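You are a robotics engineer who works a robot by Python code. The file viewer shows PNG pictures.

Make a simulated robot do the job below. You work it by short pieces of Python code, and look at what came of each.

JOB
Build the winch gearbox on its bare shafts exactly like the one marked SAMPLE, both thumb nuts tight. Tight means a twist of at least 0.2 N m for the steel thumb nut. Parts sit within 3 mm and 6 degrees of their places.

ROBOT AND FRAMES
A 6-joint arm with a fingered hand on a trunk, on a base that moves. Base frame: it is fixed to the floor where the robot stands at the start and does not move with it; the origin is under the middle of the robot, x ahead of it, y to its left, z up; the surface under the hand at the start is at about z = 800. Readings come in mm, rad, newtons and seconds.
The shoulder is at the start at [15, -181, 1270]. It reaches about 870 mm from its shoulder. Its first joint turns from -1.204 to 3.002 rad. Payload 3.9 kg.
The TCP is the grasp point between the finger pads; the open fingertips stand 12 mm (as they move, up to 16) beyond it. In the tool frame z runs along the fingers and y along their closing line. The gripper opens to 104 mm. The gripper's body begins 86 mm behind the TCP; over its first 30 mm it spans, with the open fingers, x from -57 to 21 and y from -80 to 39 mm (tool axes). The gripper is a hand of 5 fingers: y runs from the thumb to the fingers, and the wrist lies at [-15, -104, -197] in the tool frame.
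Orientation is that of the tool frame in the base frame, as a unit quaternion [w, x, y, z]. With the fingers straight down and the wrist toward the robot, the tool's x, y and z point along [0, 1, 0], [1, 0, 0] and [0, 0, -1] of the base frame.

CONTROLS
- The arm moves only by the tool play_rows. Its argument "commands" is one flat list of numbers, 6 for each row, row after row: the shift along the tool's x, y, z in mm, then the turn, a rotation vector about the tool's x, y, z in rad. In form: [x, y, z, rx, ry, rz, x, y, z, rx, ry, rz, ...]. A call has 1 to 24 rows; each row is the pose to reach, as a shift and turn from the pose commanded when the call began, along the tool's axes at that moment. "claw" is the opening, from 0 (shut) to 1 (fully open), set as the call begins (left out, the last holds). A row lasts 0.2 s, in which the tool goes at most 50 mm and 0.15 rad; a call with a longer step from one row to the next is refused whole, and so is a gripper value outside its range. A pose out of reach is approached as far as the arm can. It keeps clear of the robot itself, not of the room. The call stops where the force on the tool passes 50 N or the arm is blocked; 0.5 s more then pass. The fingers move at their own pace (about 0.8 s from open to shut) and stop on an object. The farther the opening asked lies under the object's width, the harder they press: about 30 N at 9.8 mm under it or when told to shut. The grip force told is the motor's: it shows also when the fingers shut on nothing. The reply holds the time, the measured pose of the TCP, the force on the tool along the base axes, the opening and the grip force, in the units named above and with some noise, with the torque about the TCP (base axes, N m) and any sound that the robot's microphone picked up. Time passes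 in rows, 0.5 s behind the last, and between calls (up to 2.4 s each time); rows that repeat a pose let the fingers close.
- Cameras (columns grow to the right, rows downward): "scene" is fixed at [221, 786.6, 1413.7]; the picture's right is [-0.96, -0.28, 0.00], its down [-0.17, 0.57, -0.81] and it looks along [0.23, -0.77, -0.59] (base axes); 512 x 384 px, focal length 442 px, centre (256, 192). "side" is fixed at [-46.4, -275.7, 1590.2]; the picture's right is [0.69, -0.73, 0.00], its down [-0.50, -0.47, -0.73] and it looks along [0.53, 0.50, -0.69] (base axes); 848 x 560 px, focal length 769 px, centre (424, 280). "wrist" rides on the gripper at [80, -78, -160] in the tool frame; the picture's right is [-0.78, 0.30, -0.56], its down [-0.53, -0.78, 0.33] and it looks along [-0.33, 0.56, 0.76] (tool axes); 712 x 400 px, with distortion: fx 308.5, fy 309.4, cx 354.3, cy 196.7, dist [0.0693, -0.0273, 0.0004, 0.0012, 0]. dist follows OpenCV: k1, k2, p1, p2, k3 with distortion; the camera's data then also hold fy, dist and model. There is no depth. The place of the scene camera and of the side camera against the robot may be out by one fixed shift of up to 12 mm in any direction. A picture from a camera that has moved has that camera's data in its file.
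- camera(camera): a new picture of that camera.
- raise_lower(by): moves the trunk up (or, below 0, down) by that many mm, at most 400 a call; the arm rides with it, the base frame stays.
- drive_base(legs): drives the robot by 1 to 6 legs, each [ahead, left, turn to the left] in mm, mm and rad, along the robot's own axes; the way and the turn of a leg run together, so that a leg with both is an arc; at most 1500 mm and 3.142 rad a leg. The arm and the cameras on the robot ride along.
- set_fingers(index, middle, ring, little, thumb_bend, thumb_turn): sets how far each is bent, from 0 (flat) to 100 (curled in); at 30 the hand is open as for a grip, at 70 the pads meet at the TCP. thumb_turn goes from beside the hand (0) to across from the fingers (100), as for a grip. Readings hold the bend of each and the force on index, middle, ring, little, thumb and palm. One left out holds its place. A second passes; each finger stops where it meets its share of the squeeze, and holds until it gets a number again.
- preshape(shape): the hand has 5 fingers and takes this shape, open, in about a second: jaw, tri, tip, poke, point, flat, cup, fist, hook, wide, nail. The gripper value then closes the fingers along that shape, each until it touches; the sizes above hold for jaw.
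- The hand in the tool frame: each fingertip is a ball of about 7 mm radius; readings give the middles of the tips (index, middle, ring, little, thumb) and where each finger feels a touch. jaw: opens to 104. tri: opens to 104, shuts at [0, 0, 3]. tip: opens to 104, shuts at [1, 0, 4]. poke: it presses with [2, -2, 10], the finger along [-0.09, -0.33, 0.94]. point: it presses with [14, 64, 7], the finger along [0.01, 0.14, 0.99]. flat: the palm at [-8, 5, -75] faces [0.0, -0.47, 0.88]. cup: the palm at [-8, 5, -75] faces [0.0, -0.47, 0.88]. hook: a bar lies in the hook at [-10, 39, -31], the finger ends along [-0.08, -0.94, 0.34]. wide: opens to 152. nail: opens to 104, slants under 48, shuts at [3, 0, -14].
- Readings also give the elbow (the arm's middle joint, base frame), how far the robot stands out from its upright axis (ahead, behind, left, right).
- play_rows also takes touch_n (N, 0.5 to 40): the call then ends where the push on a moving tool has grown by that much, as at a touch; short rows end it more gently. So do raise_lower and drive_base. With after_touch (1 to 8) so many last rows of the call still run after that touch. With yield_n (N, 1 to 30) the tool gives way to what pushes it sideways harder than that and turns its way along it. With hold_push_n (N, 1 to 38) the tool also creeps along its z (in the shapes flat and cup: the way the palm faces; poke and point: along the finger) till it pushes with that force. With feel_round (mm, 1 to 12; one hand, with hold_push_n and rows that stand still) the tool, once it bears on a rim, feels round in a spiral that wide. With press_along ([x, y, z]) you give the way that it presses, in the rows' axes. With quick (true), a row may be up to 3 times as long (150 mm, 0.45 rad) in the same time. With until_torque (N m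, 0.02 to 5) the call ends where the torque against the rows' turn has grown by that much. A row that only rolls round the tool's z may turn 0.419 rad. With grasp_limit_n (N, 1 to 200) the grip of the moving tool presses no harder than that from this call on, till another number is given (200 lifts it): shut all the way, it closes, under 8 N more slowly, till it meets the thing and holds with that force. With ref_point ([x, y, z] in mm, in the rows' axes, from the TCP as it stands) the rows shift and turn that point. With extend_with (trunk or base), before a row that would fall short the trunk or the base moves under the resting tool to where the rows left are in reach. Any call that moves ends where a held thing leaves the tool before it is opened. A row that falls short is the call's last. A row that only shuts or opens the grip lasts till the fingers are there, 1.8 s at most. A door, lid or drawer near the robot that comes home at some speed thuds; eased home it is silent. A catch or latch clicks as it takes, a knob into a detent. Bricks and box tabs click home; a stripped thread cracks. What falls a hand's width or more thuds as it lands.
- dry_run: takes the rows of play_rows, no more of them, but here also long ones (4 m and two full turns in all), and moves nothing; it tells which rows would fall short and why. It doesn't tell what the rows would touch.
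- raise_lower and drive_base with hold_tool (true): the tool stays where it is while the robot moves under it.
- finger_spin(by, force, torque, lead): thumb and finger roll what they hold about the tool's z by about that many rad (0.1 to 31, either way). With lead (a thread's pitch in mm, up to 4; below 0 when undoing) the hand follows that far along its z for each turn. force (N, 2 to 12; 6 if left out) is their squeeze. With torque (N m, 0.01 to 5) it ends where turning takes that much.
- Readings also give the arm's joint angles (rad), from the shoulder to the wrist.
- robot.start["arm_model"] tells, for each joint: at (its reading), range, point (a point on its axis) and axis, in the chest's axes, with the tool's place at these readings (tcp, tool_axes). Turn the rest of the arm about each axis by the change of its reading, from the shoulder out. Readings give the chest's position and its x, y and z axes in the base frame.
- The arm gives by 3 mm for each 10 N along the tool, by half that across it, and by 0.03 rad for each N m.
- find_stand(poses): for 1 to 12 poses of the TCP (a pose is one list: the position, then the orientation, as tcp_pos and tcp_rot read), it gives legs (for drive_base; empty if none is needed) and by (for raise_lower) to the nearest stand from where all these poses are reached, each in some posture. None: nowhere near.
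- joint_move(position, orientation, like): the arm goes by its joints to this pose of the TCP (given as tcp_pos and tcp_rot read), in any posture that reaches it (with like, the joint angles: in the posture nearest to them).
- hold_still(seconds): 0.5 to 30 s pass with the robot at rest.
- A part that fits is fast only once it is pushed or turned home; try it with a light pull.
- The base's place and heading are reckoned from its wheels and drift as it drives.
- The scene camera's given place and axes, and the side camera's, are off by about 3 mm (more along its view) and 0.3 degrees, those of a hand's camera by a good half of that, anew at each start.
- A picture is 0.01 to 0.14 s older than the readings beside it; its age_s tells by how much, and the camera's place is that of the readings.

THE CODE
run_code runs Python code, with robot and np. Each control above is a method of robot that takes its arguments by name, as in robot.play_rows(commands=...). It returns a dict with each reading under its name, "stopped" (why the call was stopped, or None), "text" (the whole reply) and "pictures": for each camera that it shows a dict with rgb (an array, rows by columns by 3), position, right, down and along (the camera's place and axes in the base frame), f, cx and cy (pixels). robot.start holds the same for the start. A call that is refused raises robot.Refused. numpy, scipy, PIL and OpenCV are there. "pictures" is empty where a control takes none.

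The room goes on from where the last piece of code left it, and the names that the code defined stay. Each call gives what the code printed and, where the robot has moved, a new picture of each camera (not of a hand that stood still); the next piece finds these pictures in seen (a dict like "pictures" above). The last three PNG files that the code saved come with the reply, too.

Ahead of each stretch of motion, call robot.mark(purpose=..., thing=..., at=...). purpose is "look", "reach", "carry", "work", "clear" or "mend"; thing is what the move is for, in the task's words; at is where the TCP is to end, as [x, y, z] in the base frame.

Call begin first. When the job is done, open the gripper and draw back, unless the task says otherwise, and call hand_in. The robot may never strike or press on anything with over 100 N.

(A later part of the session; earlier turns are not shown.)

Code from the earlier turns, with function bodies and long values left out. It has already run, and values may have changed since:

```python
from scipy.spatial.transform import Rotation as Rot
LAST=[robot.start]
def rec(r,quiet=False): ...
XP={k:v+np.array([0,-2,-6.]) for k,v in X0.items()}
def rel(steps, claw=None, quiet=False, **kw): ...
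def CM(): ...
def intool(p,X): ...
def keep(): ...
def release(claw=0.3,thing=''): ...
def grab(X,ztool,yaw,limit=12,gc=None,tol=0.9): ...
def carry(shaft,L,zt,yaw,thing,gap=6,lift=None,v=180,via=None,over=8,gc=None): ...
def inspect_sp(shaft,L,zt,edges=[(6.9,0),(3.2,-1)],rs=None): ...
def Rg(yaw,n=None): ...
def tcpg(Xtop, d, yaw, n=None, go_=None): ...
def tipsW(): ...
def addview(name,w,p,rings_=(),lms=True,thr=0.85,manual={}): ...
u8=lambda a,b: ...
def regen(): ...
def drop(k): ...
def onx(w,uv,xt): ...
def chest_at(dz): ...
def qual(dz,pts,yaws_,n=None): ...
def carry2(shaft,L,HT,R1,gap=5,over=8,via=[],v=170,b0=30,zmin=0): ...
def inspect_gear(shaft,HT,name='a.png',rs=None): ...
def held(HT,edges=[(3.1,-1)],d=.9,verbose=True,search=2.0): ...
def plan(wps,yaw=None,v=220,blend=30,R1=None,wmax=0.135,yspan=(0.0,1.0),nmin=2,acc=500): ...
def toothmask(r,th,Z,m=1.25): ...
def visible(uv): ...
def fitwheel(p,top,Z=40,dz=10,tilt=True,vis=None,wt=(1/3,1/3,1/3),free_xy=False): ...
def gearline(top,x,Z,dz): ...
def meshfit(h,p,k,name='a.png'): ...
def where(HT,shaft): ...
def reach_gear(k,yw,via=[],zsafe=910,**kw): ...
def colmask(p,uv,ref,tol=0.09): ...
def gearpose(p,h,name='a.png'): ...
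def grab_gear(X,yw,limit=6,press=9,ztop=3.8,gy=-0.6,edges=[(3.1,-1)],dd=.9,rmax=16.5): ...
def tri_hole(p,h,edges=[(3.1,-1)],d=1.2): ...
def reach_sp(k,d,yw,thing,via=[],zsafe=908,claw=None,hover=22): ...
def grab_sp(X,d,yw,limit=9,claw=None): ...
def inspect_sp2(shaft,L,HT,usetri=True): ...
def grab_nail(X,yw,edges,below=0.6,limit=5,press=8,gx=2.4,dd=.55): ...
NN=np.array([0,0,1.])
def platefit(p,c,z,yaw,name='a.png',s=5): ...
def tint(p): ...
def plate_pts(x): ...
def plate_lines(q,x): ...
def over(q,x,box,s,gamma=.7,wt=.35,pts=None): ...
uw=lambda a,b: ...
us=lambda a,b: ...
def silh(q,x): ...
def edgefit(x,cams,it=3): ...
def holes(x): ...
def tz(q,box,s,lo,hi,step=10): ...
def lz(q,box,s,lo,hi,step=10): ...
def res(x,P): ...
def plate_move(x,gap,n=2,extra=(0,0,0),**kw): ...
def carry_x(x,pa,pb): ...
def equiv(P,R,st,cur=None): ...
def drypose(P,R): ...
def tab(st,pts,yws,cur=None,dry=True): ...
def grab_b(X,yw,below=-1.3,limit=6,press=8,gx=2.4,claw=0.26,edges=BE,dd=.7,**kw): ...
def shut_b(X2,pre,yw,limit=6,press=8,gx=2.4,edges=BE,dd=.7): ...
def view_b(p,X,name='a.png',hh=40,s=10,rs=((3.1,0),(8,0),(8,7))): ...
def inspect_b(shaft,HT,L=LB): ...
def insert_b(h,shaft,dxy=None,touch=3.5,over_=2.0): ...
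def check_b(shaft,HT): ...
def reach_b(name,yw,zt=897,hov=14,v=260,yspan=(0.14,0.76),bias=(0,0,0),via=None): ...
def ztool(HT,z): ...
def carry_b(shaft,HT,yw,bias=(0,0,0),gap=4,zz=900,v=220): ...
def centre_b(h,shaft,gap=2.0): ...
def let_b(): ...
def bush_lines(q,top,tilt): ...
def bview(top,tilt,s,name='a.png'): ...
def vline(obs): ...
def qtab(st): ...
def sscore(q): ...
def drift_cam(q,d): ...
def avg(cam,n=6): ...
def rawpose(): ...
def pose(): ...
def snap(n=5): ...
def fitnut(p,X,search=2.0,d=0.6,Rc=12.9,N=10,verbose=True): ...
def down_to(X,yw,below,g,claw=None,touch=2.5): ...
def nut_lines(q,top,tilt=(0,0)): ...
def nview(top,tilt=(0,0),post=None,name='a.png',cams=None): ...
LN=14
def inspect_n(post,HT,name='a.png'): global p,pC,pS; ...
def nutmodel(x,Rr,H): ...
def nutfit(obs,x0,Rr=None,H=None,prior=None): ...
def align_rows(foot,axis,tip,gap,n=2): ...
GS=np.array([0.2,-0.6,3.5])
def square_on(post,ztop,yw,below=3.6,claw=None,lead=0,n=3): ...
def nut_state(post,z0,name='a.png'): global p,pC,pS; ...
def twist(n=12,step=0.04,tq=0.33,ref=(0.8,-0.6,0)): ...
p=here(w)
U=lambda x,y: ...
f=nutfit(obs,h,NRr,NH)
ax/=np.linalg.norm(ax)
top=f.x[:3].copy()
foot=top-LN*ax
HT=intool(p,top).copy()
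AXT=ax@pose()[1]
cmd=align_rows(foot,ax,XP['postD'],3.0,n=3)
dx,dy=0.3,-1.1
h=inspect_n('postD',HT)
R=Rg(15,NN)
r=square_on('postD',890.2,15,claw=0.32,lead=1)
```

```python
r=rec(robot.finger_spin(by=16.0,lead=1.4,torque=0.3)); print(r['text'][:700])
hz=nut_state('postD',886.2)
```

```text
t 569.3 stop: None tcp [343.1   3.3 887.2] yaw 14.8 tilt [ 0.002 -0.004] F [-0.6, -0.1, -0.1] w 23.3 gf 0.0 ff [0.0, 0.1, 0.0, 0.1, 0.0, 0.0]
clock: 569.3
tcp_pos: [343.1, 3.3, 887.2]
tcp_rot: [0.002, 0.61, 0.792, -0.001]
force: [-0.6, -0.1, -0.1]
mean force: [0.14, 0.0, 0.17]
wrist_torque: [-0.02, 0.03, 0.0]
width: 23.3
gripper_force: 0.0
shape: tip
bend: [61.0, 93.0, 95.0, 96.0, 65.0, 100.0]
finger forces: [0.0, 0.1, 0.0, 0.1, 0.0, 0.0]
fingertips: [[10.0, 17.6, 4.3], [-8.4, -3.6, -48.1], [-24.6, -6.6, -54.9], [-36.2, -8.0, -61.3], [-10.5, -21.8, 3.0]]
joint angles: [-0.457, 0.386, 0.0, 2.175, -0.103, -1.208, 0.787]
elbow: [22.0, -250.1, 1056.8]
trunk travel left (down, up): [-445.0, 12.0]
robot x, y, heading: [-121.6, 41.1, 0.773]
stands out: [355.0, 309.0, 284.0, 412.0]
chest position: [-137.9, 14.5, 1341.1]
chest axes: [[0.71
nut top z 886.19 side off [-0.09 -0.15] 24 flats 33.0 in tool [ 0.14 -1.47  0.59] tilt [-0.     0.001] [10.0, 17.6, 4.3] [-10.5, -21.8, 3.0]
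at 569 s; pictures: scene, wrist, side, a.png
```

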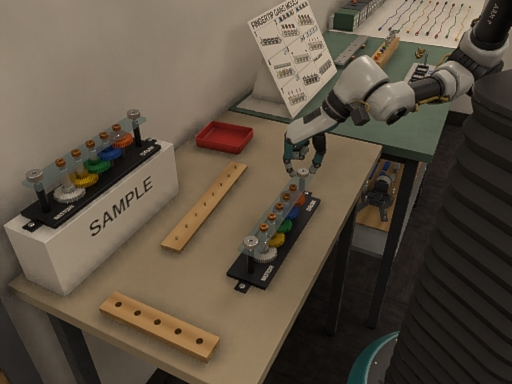

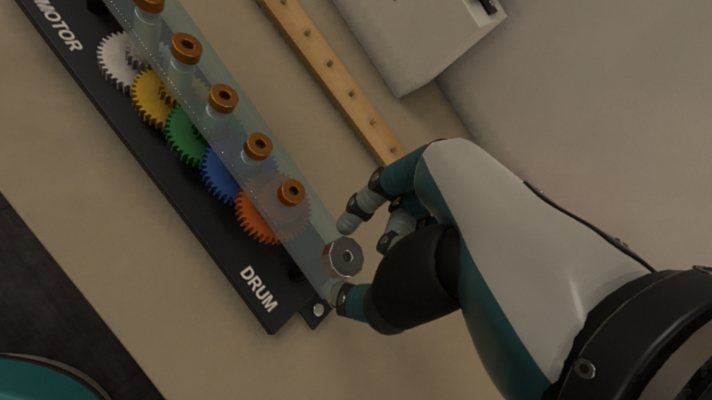

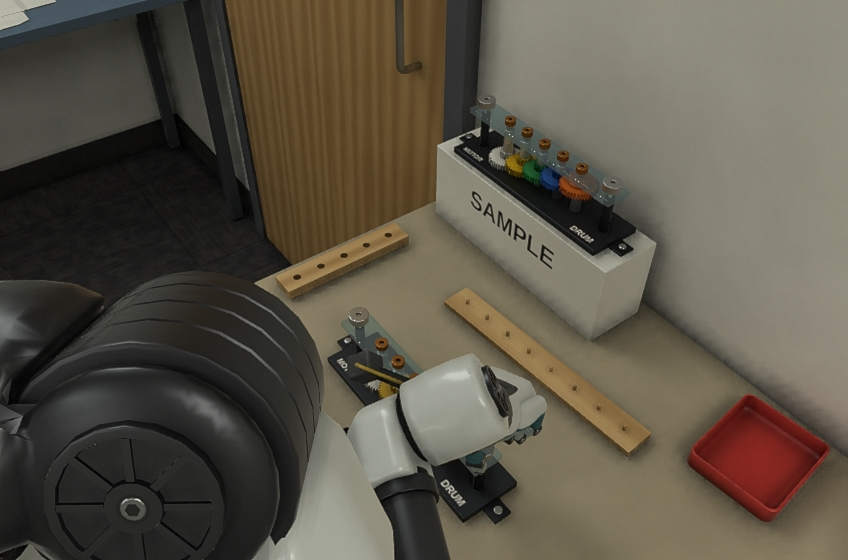

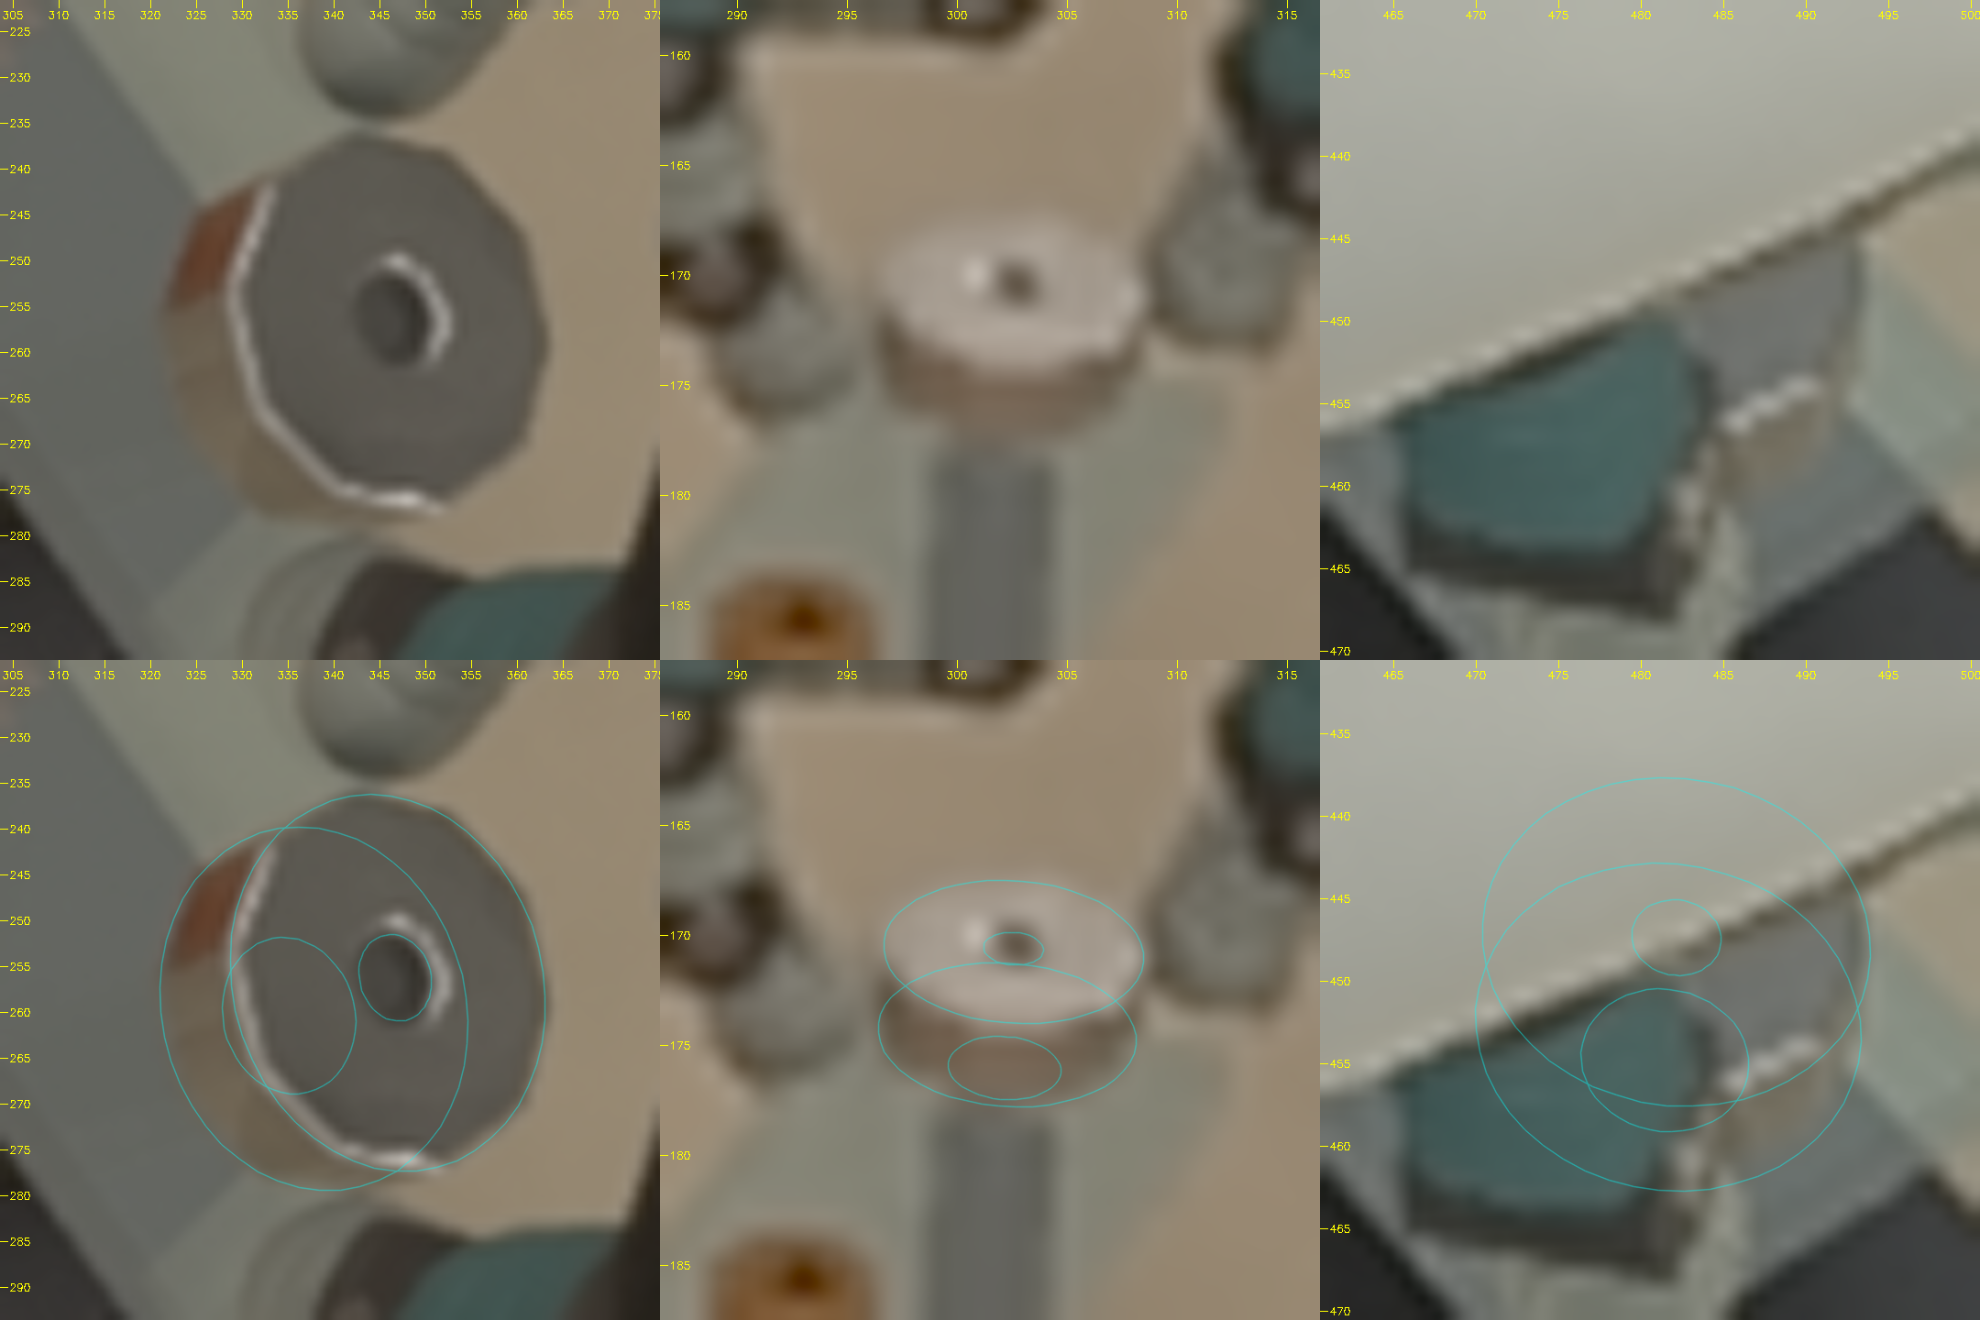

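```python
print(r['text'][700:])
```

```text
68, 0.6973, 0.0001], [-0.6973, 0.7168, 0.0028], [0.0019, -0.0021, 1.0]]
fingers rolled: 16.04
strokes: 23
at 569 s; pictures: none, as the robot has not moved
```

```python
r=rec(robot.finger_spin(by=6.0,lead=1.4,torque=0.07)); print(r['text'][-260:])
hz=nut_state('postD',885.8)
```

```text
t 580.4 stop: the twist at the wrist rose to the torque asked for tcp [343.3   3.7 886.8] yaw 14.8 tilt [ 0.    -0.003] F [-0.2, 0.3, -0.4] w 23.3 gf 0.1 ff [0.0, 0.0, 0.1, 0.0, 0.1, 0.1]
nds out: [352.0, 309.0, 284.0, 412.0]
chest position: [-137.8, 14.5, 1341.1]
chest axes: [[0.7168, 0.6973, 0.0001], [-0.6973, 0.7168, 0.0029], [0.0019, -0.0021, 1.0]]
fingers rolled: 2.618
strokes: 4
stopped: the twist at the wrist rose to the torque asked for
nut top z 885.87 side off [-0.14 -0.23] 24 flats 20.0 in tool [-0.25 -1.81  0.51] tilt [-0.     0.001] [0.4, 21.9, 4.9] [0.0, -24.0, 3.3]
at 580 s; pictures: scene, wrist, side, a.png
```

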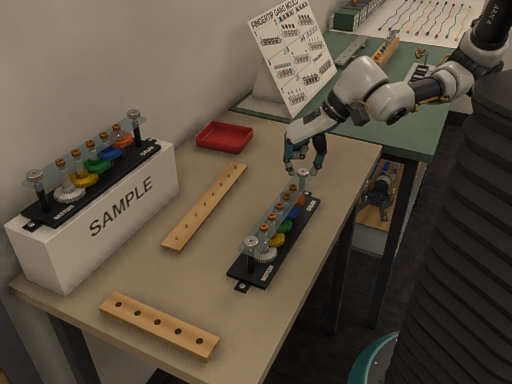

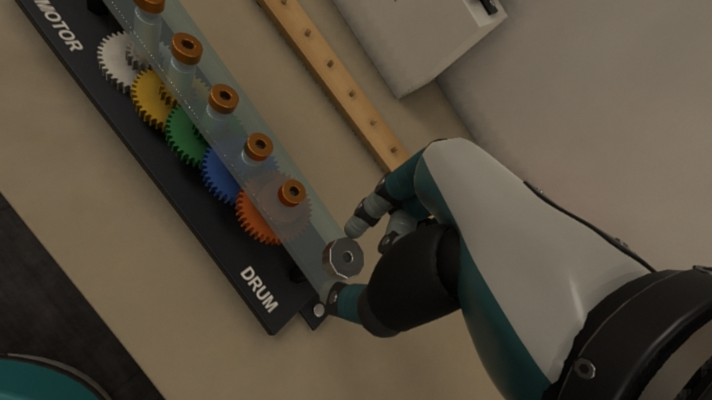

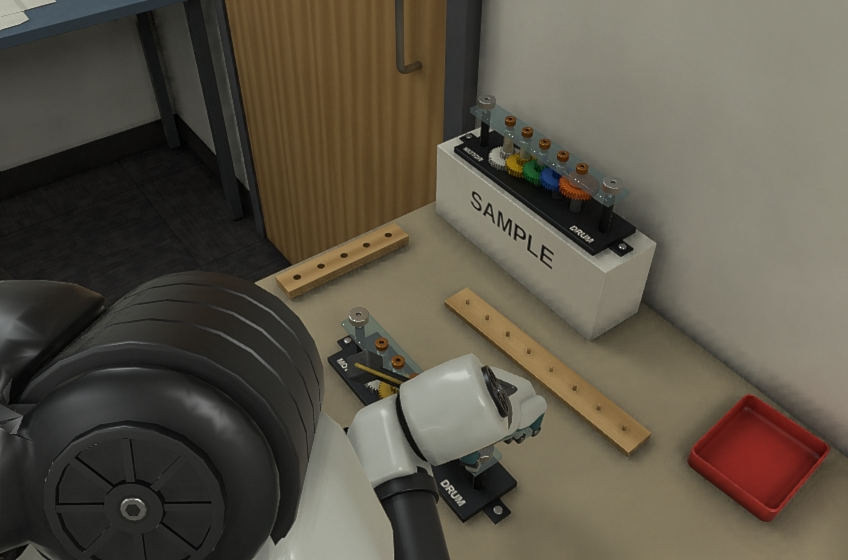

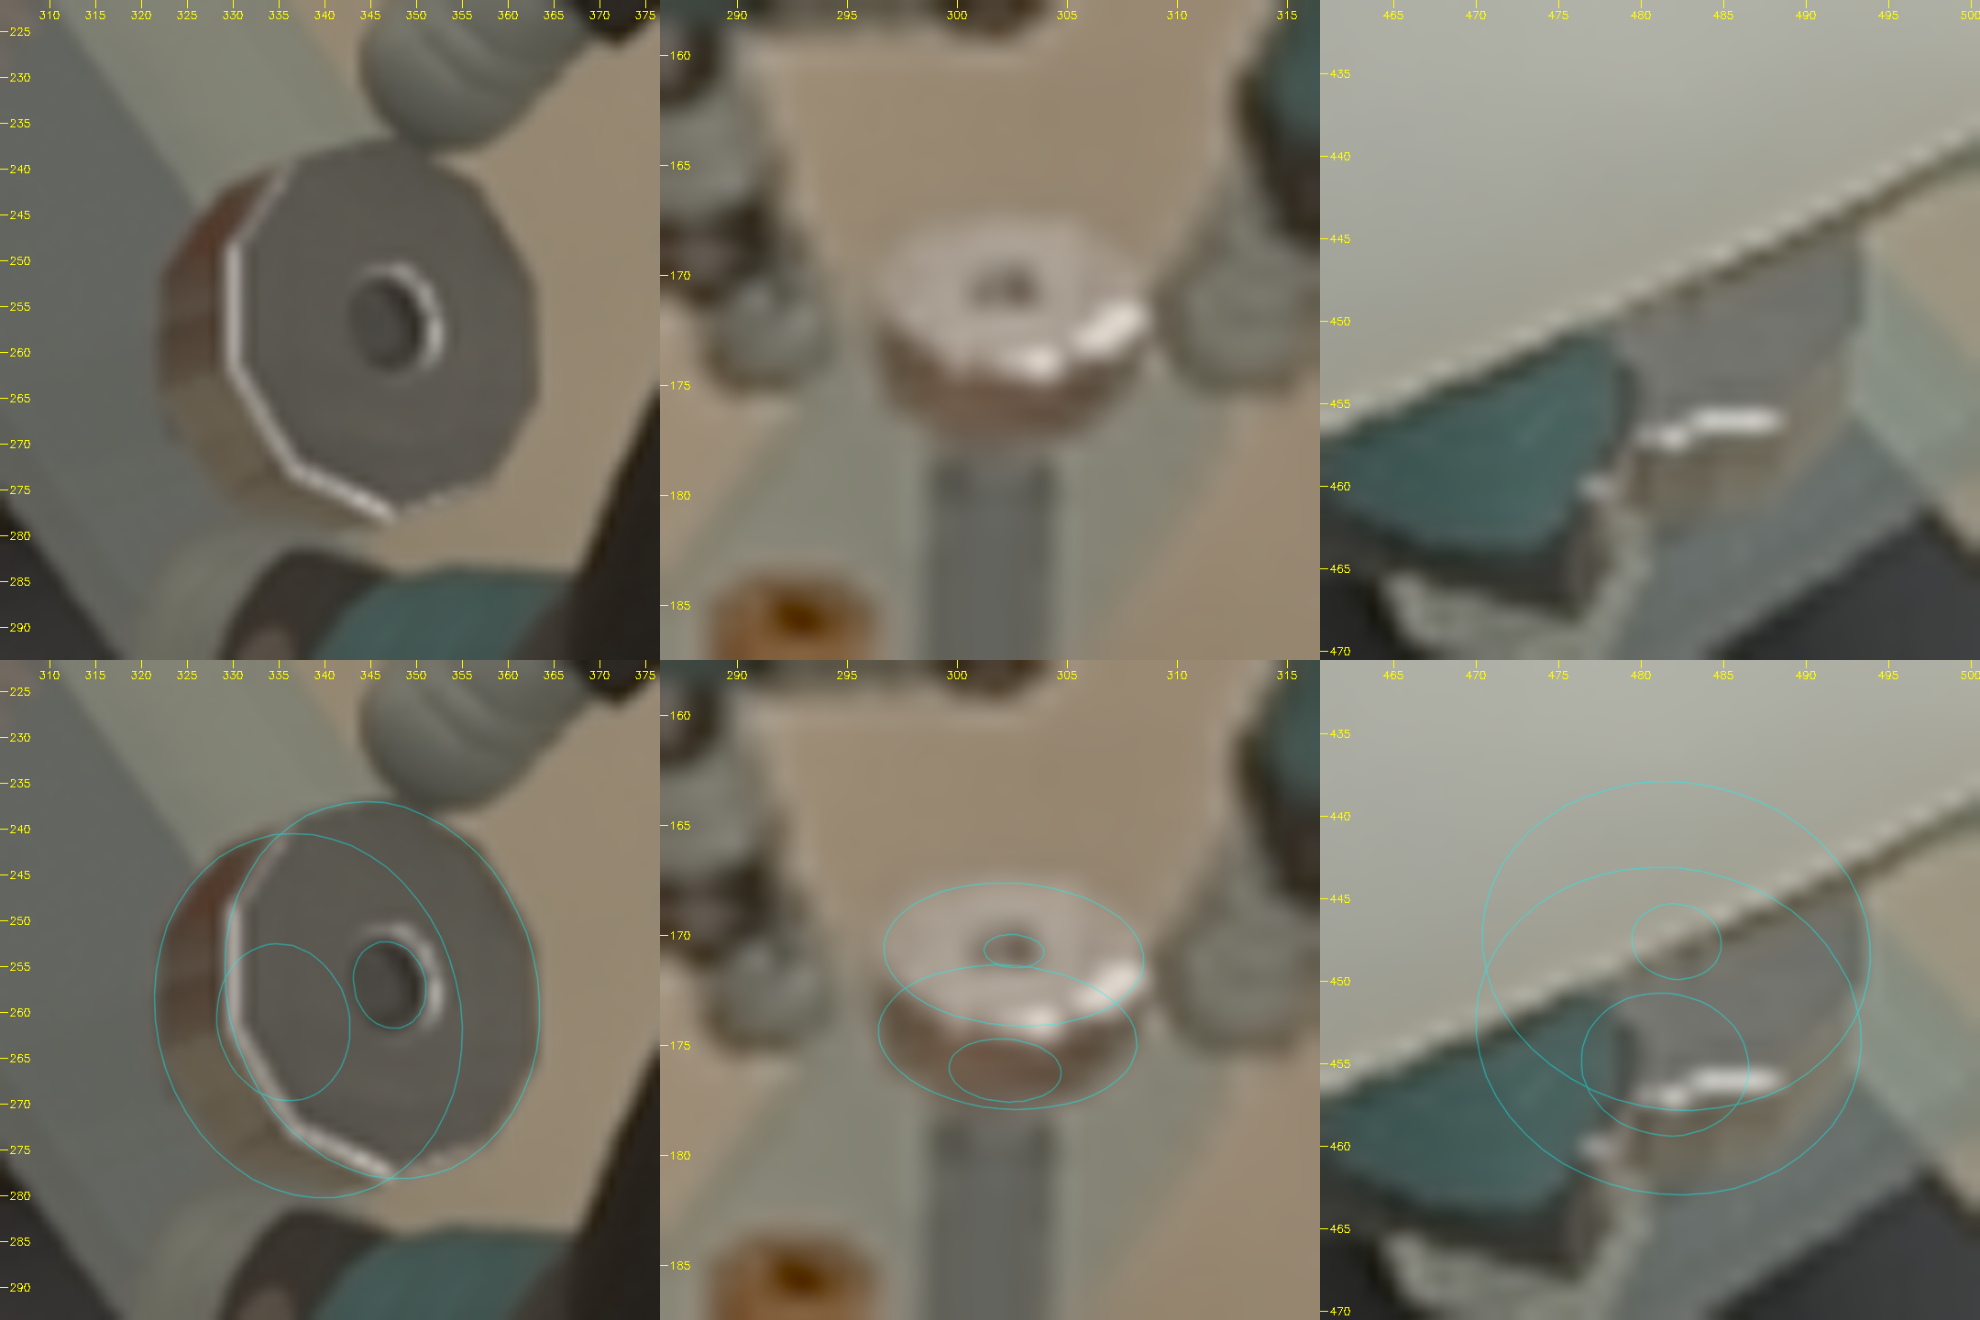

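```python
yw=17.5
R=Rg(yw,NN); p0,R0=pose(); d=tcpg(np.r_[XP['postD'][:2],885.9],3.4,yw,NN,np.array([0.5,-0.9,3.5]))-p0; rv=Rot.from_matrix(R@R0.T).as_rotvec(); print(d,rv)
rec(robot.play_rows(commands=[float(a) for a in np.r_[d@R0,rv@R0]]))
r=rec(robot.play_rows(commands=[0,0,0,0,0,0],claw=0.0,grasp_limit_n=200)); print(r['wrist_torque'],r.get('touch'))
hz=nut_state('postD',885.8); print(r["joints allow a turn about the tool's z of"] if "joints allow a turn about the tool's z of" in r else None)
print(robot.dry_run(commands=[float(a) for i in range(20) for a in (0,0,0,0,0,0.04*(i+1))])['text'])
```

```text
[-0.53502657 -0.68960377 -0.37471431] [-0.00142206 -0.00047961  0.04461212]
t 581.0 stop: None tcp [341.8   4.2 887.4] yaw 17.4 tilt [ 0.001 -0.006] F [0.8, -0.5, 0.0] w 31.4 gf 0.0 ff [0.1, 0.0, 0.1, 0.1, 0.1, 0.0]
t 582.3 stop: None tcp [341.9   2.1 886.6] yaw 17.2 tilt [ 0.001 -0.006] F [0.7, -3.3, 0.3] w 19.1 gf 30.4 ff [26.5, 0.1, 0.1, 0.0, 26.4, 0.1]
[0.02, -0.04, 0.0] [[0.6, 13.3, 2.8], None, None, None, [1.9, -13.7, 1.4]]
nut top z 885.84 side off [-0.12 -0.24] 23 flats 19.0 in tool [ 1.59 -0.08  0.18] tilt [-0.001  0.   ] [-1.0, 16.3, 2.5] [-1.1, -16.4, 1.6]
[1.396, -2.443]
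every row is in reach
fingertips at the last pose, as now bent (base frame): [[357.0, -4.0, 883.0], [336.0, -1.0, 940.0], [325.0, -14.0, 947.0], [318.0, -24.0, 953.0], [327.0, 11.0, 884.0]]
at 582 s; pictures: scene, wrist, side, a.png
```

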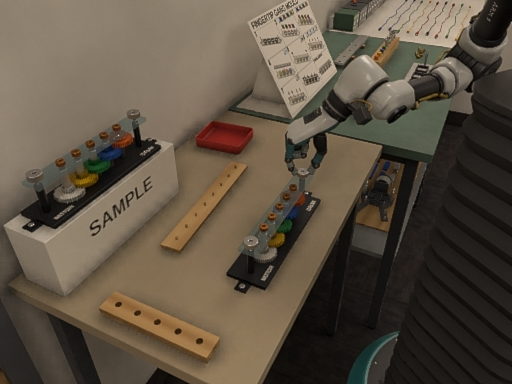

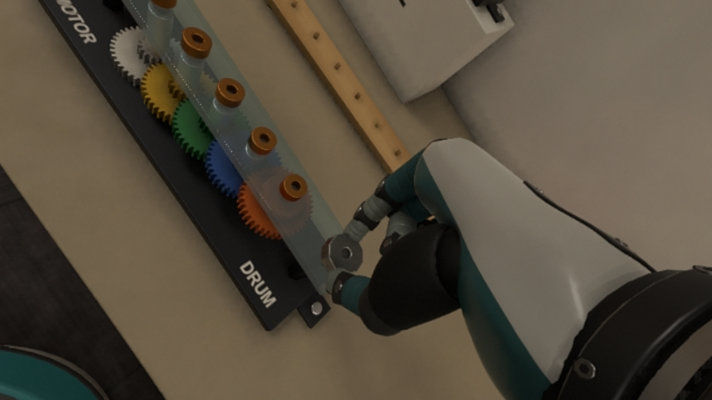

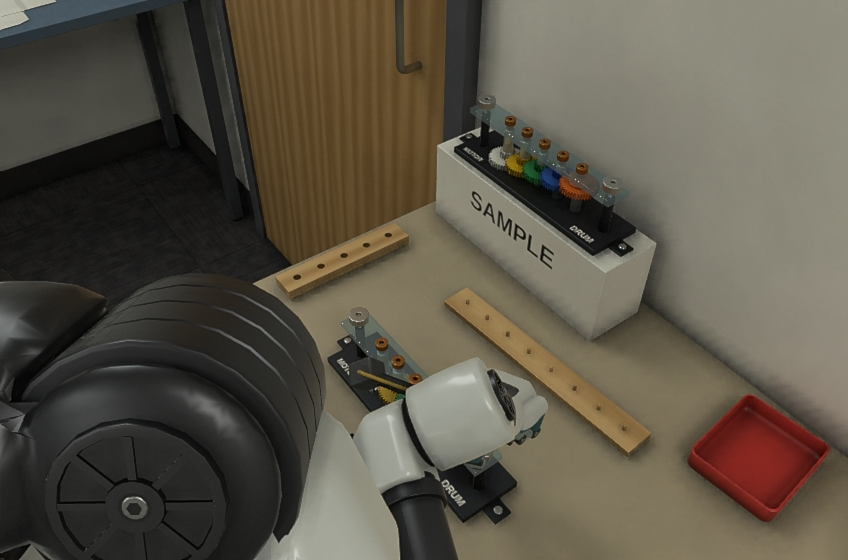

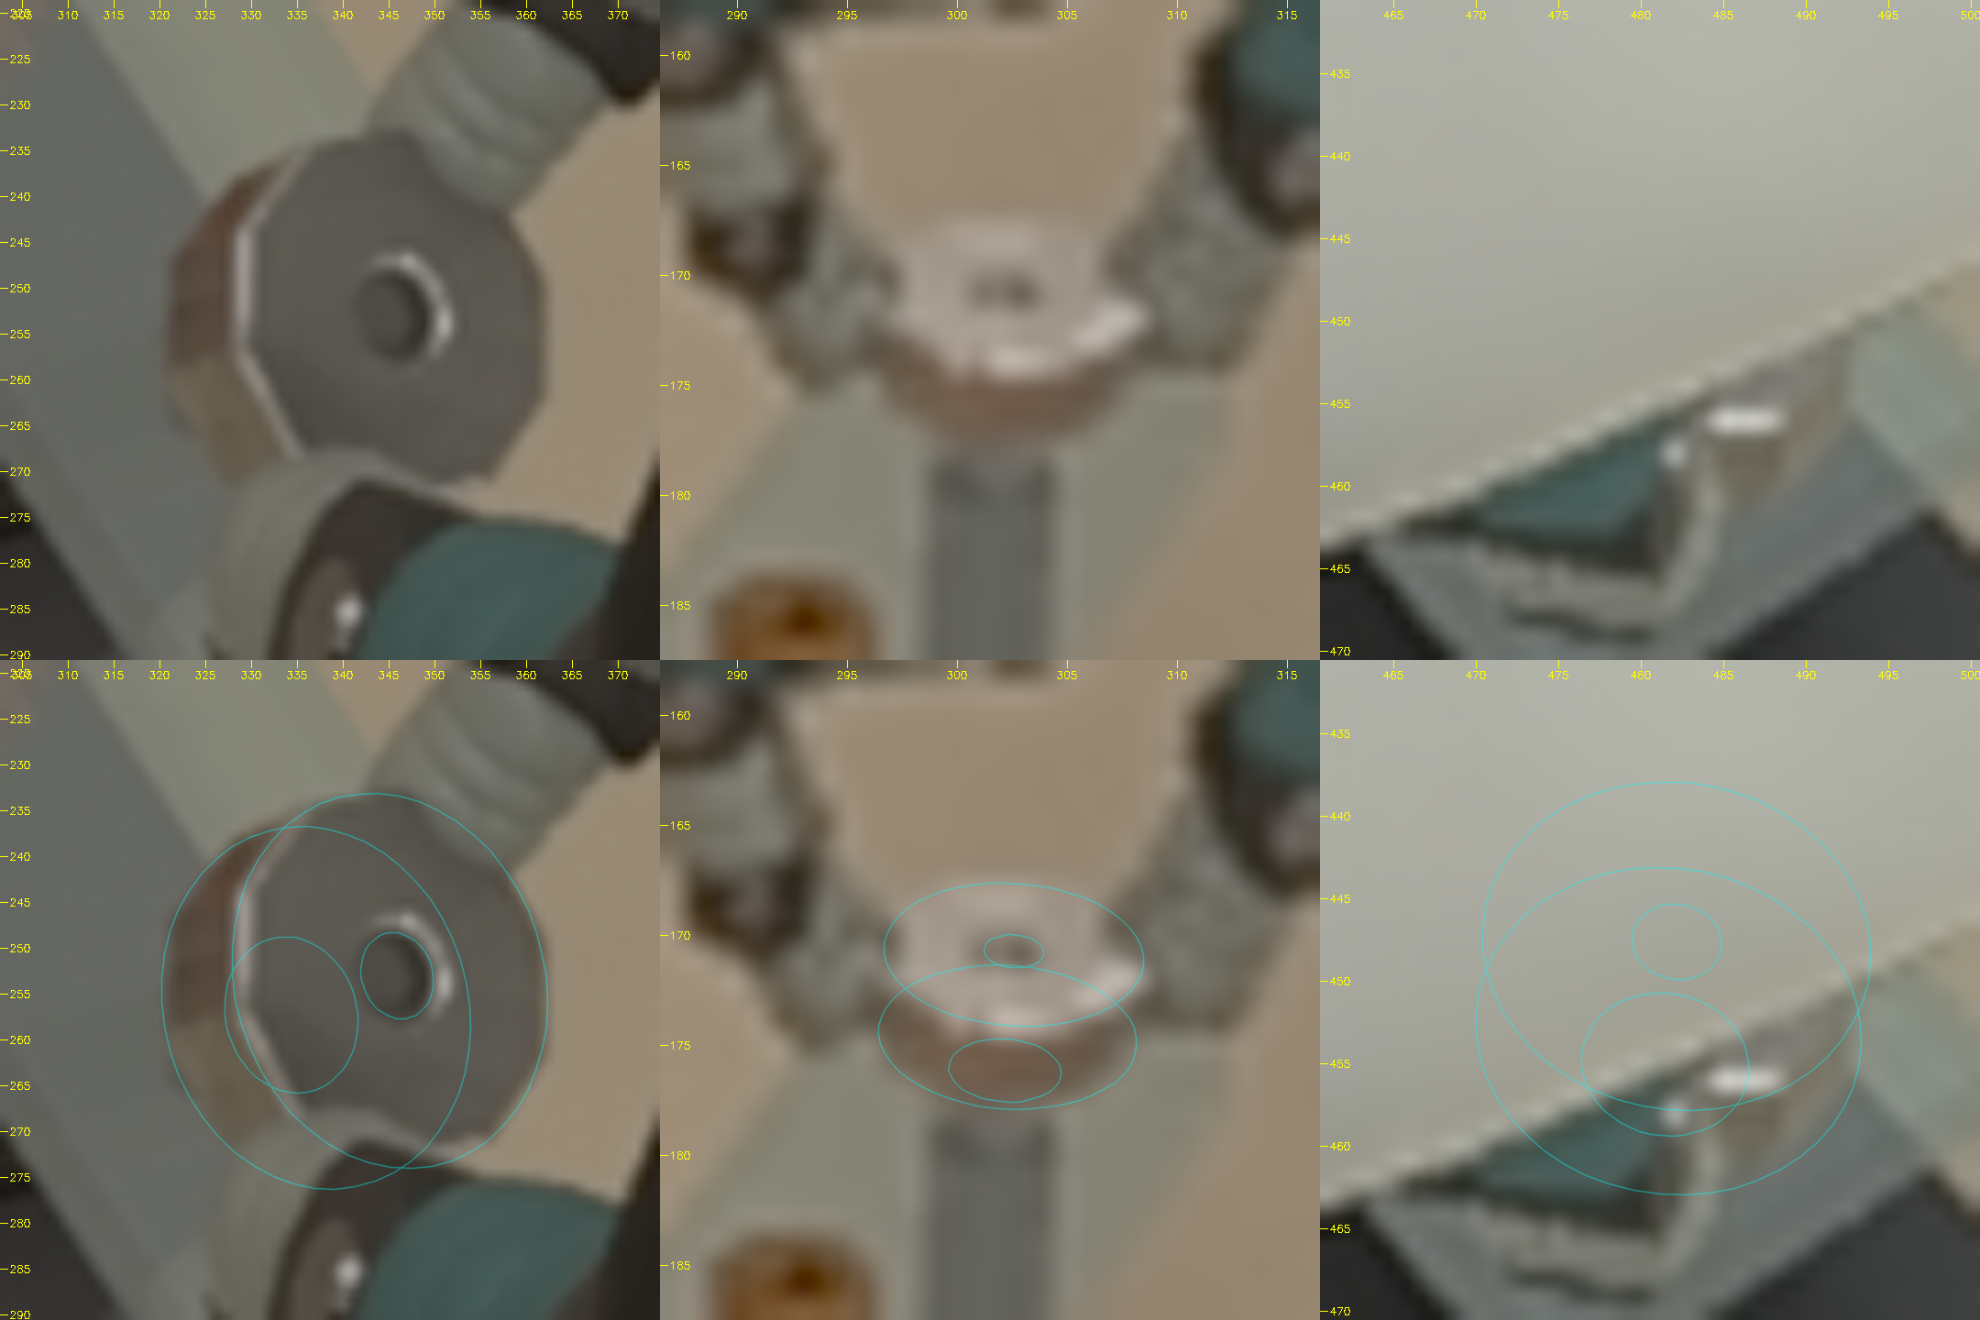

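```python
def twist2(n,step,tq,sx,ref):
    cmd=[]
    for i in range(n):
        a=step*(i+1); s=sx*min(1,(i+1)/3); cmd+=[s*np.cos(a),s*np.sin(a),0,0,0,a]
    r=rec(robot.play_rows(commands=[float(c) for c in cmd],until_torque=tq,ref_point=list(ref))); print(r['wrist_torque'],r.get('sound'),r['fingertips'][0],r['fingertips'][4],r.get('touch')); return r
r=twist2(13,0.04,0.33,1.8,(0.3,-0.4,0))
hz=nut_state('postD',885.8); print(LAST[0]['wrist_torque'],LAST[0]['force'])
```

```text
t 585.6 stop: None tcp [342.1   5.2 885.6] yaw -12.0 tilt [ 0.004 -0.005] F [-1.9, -2.1, 0.5] w 17.5 gf 29.8 ff [27.3, 0.0, 0.1, 0.1, 29.3, 0.0]
[0.0, 0.0, 0.24] None [-0.1, 14.8, 3.4] [-2.7, -18.4, 2.8] [[0.3, 11.9, 2.8], None, None, None, [-2.0, -13.2, 2.3]]
nut top z 885.84 side off [-0.52 -0.33] 17 flats 8.0 in tool [-1.8  -0.43  1.  ] tilt [0.009 0.004] [-0.1, 14.8, 3.4] [-2.7, -18.4, 2.8]
[0.0, 0.0, 0.24] [-1.9, -2.1, 0.5]
at 586 s; pictures: scene, wrist, side, a.png
```

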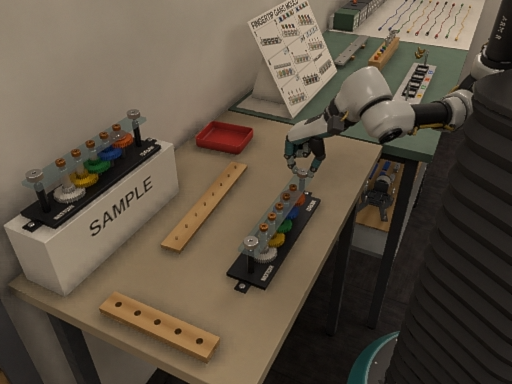

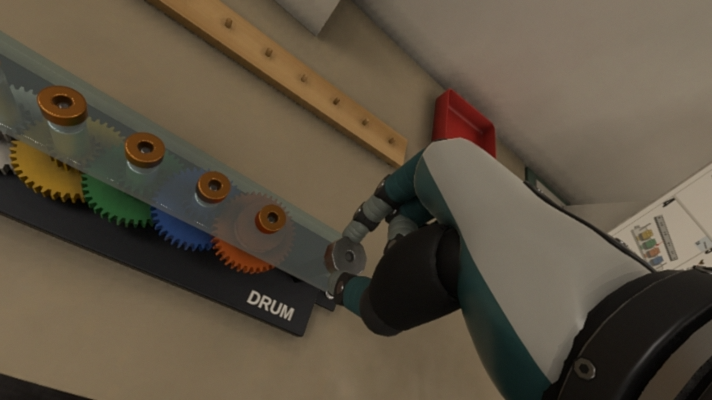

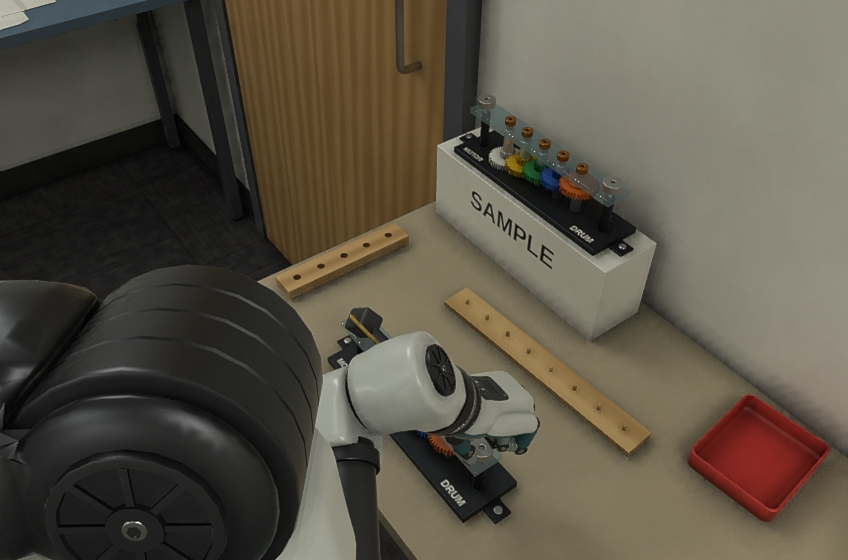

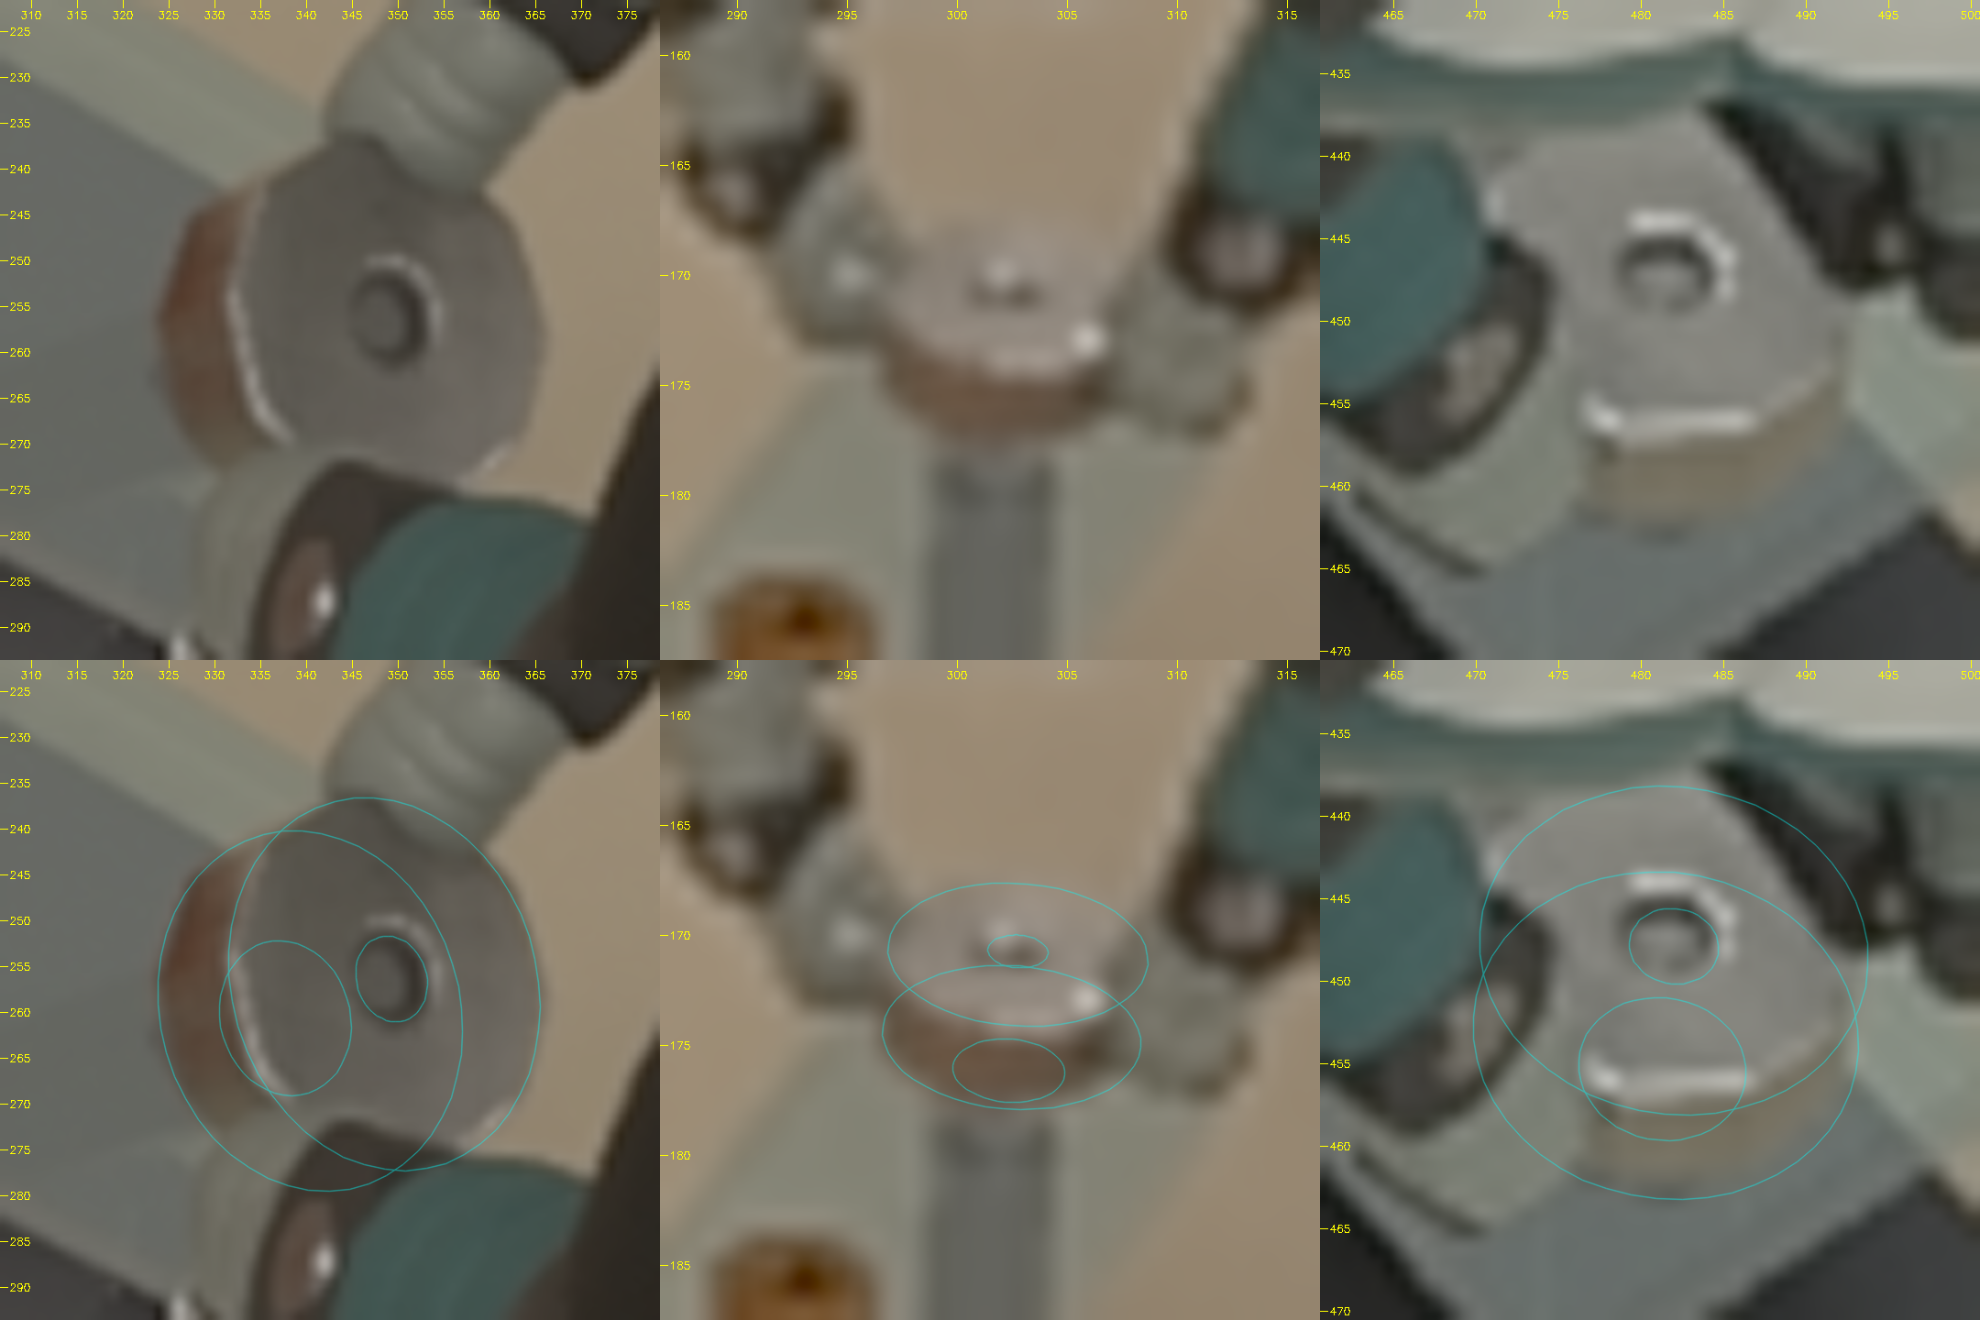

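```python
r=twist2(4,0.04,0.15,0.0,(-1.5,-0.4,0))
hz=nut_state('postD',885.8); print(LAST[0]['wrist_torque'],LAST[0]['force'])
```

```text
t 586.7 stop: None tcp [342.3   4.9 885.5] yaw -20.9 tilt [-0.002 -0.001] F [-2.9, -0.9, 0.5] w 17.5 gf 30.3 ff [27.3, 0.0, 0.0, 0.0, 29.9, 0.0]
[0.03, 0.02, 0.26] None [-0.1, 14.8, 3.4] [-0.8, -18.0, 2.0] [[0.7, 12.4, 3.4], None, None, None, [-0.1, -12.6, 2.0]]
nut top z 885.00 side off [-0.38 -0.16] 16 flats 34.0 in tool [-1.32 -0.78  0.28] tilt [0.002 0.002] [-0.1, 14.8, 3.4] [-0.8, -18.0, 2.0]
[0.03, 0.02, 0.26] [-2.9, -0.9, 0.5]
at 587 s; pictures: scene, wrist, side, a.png
```

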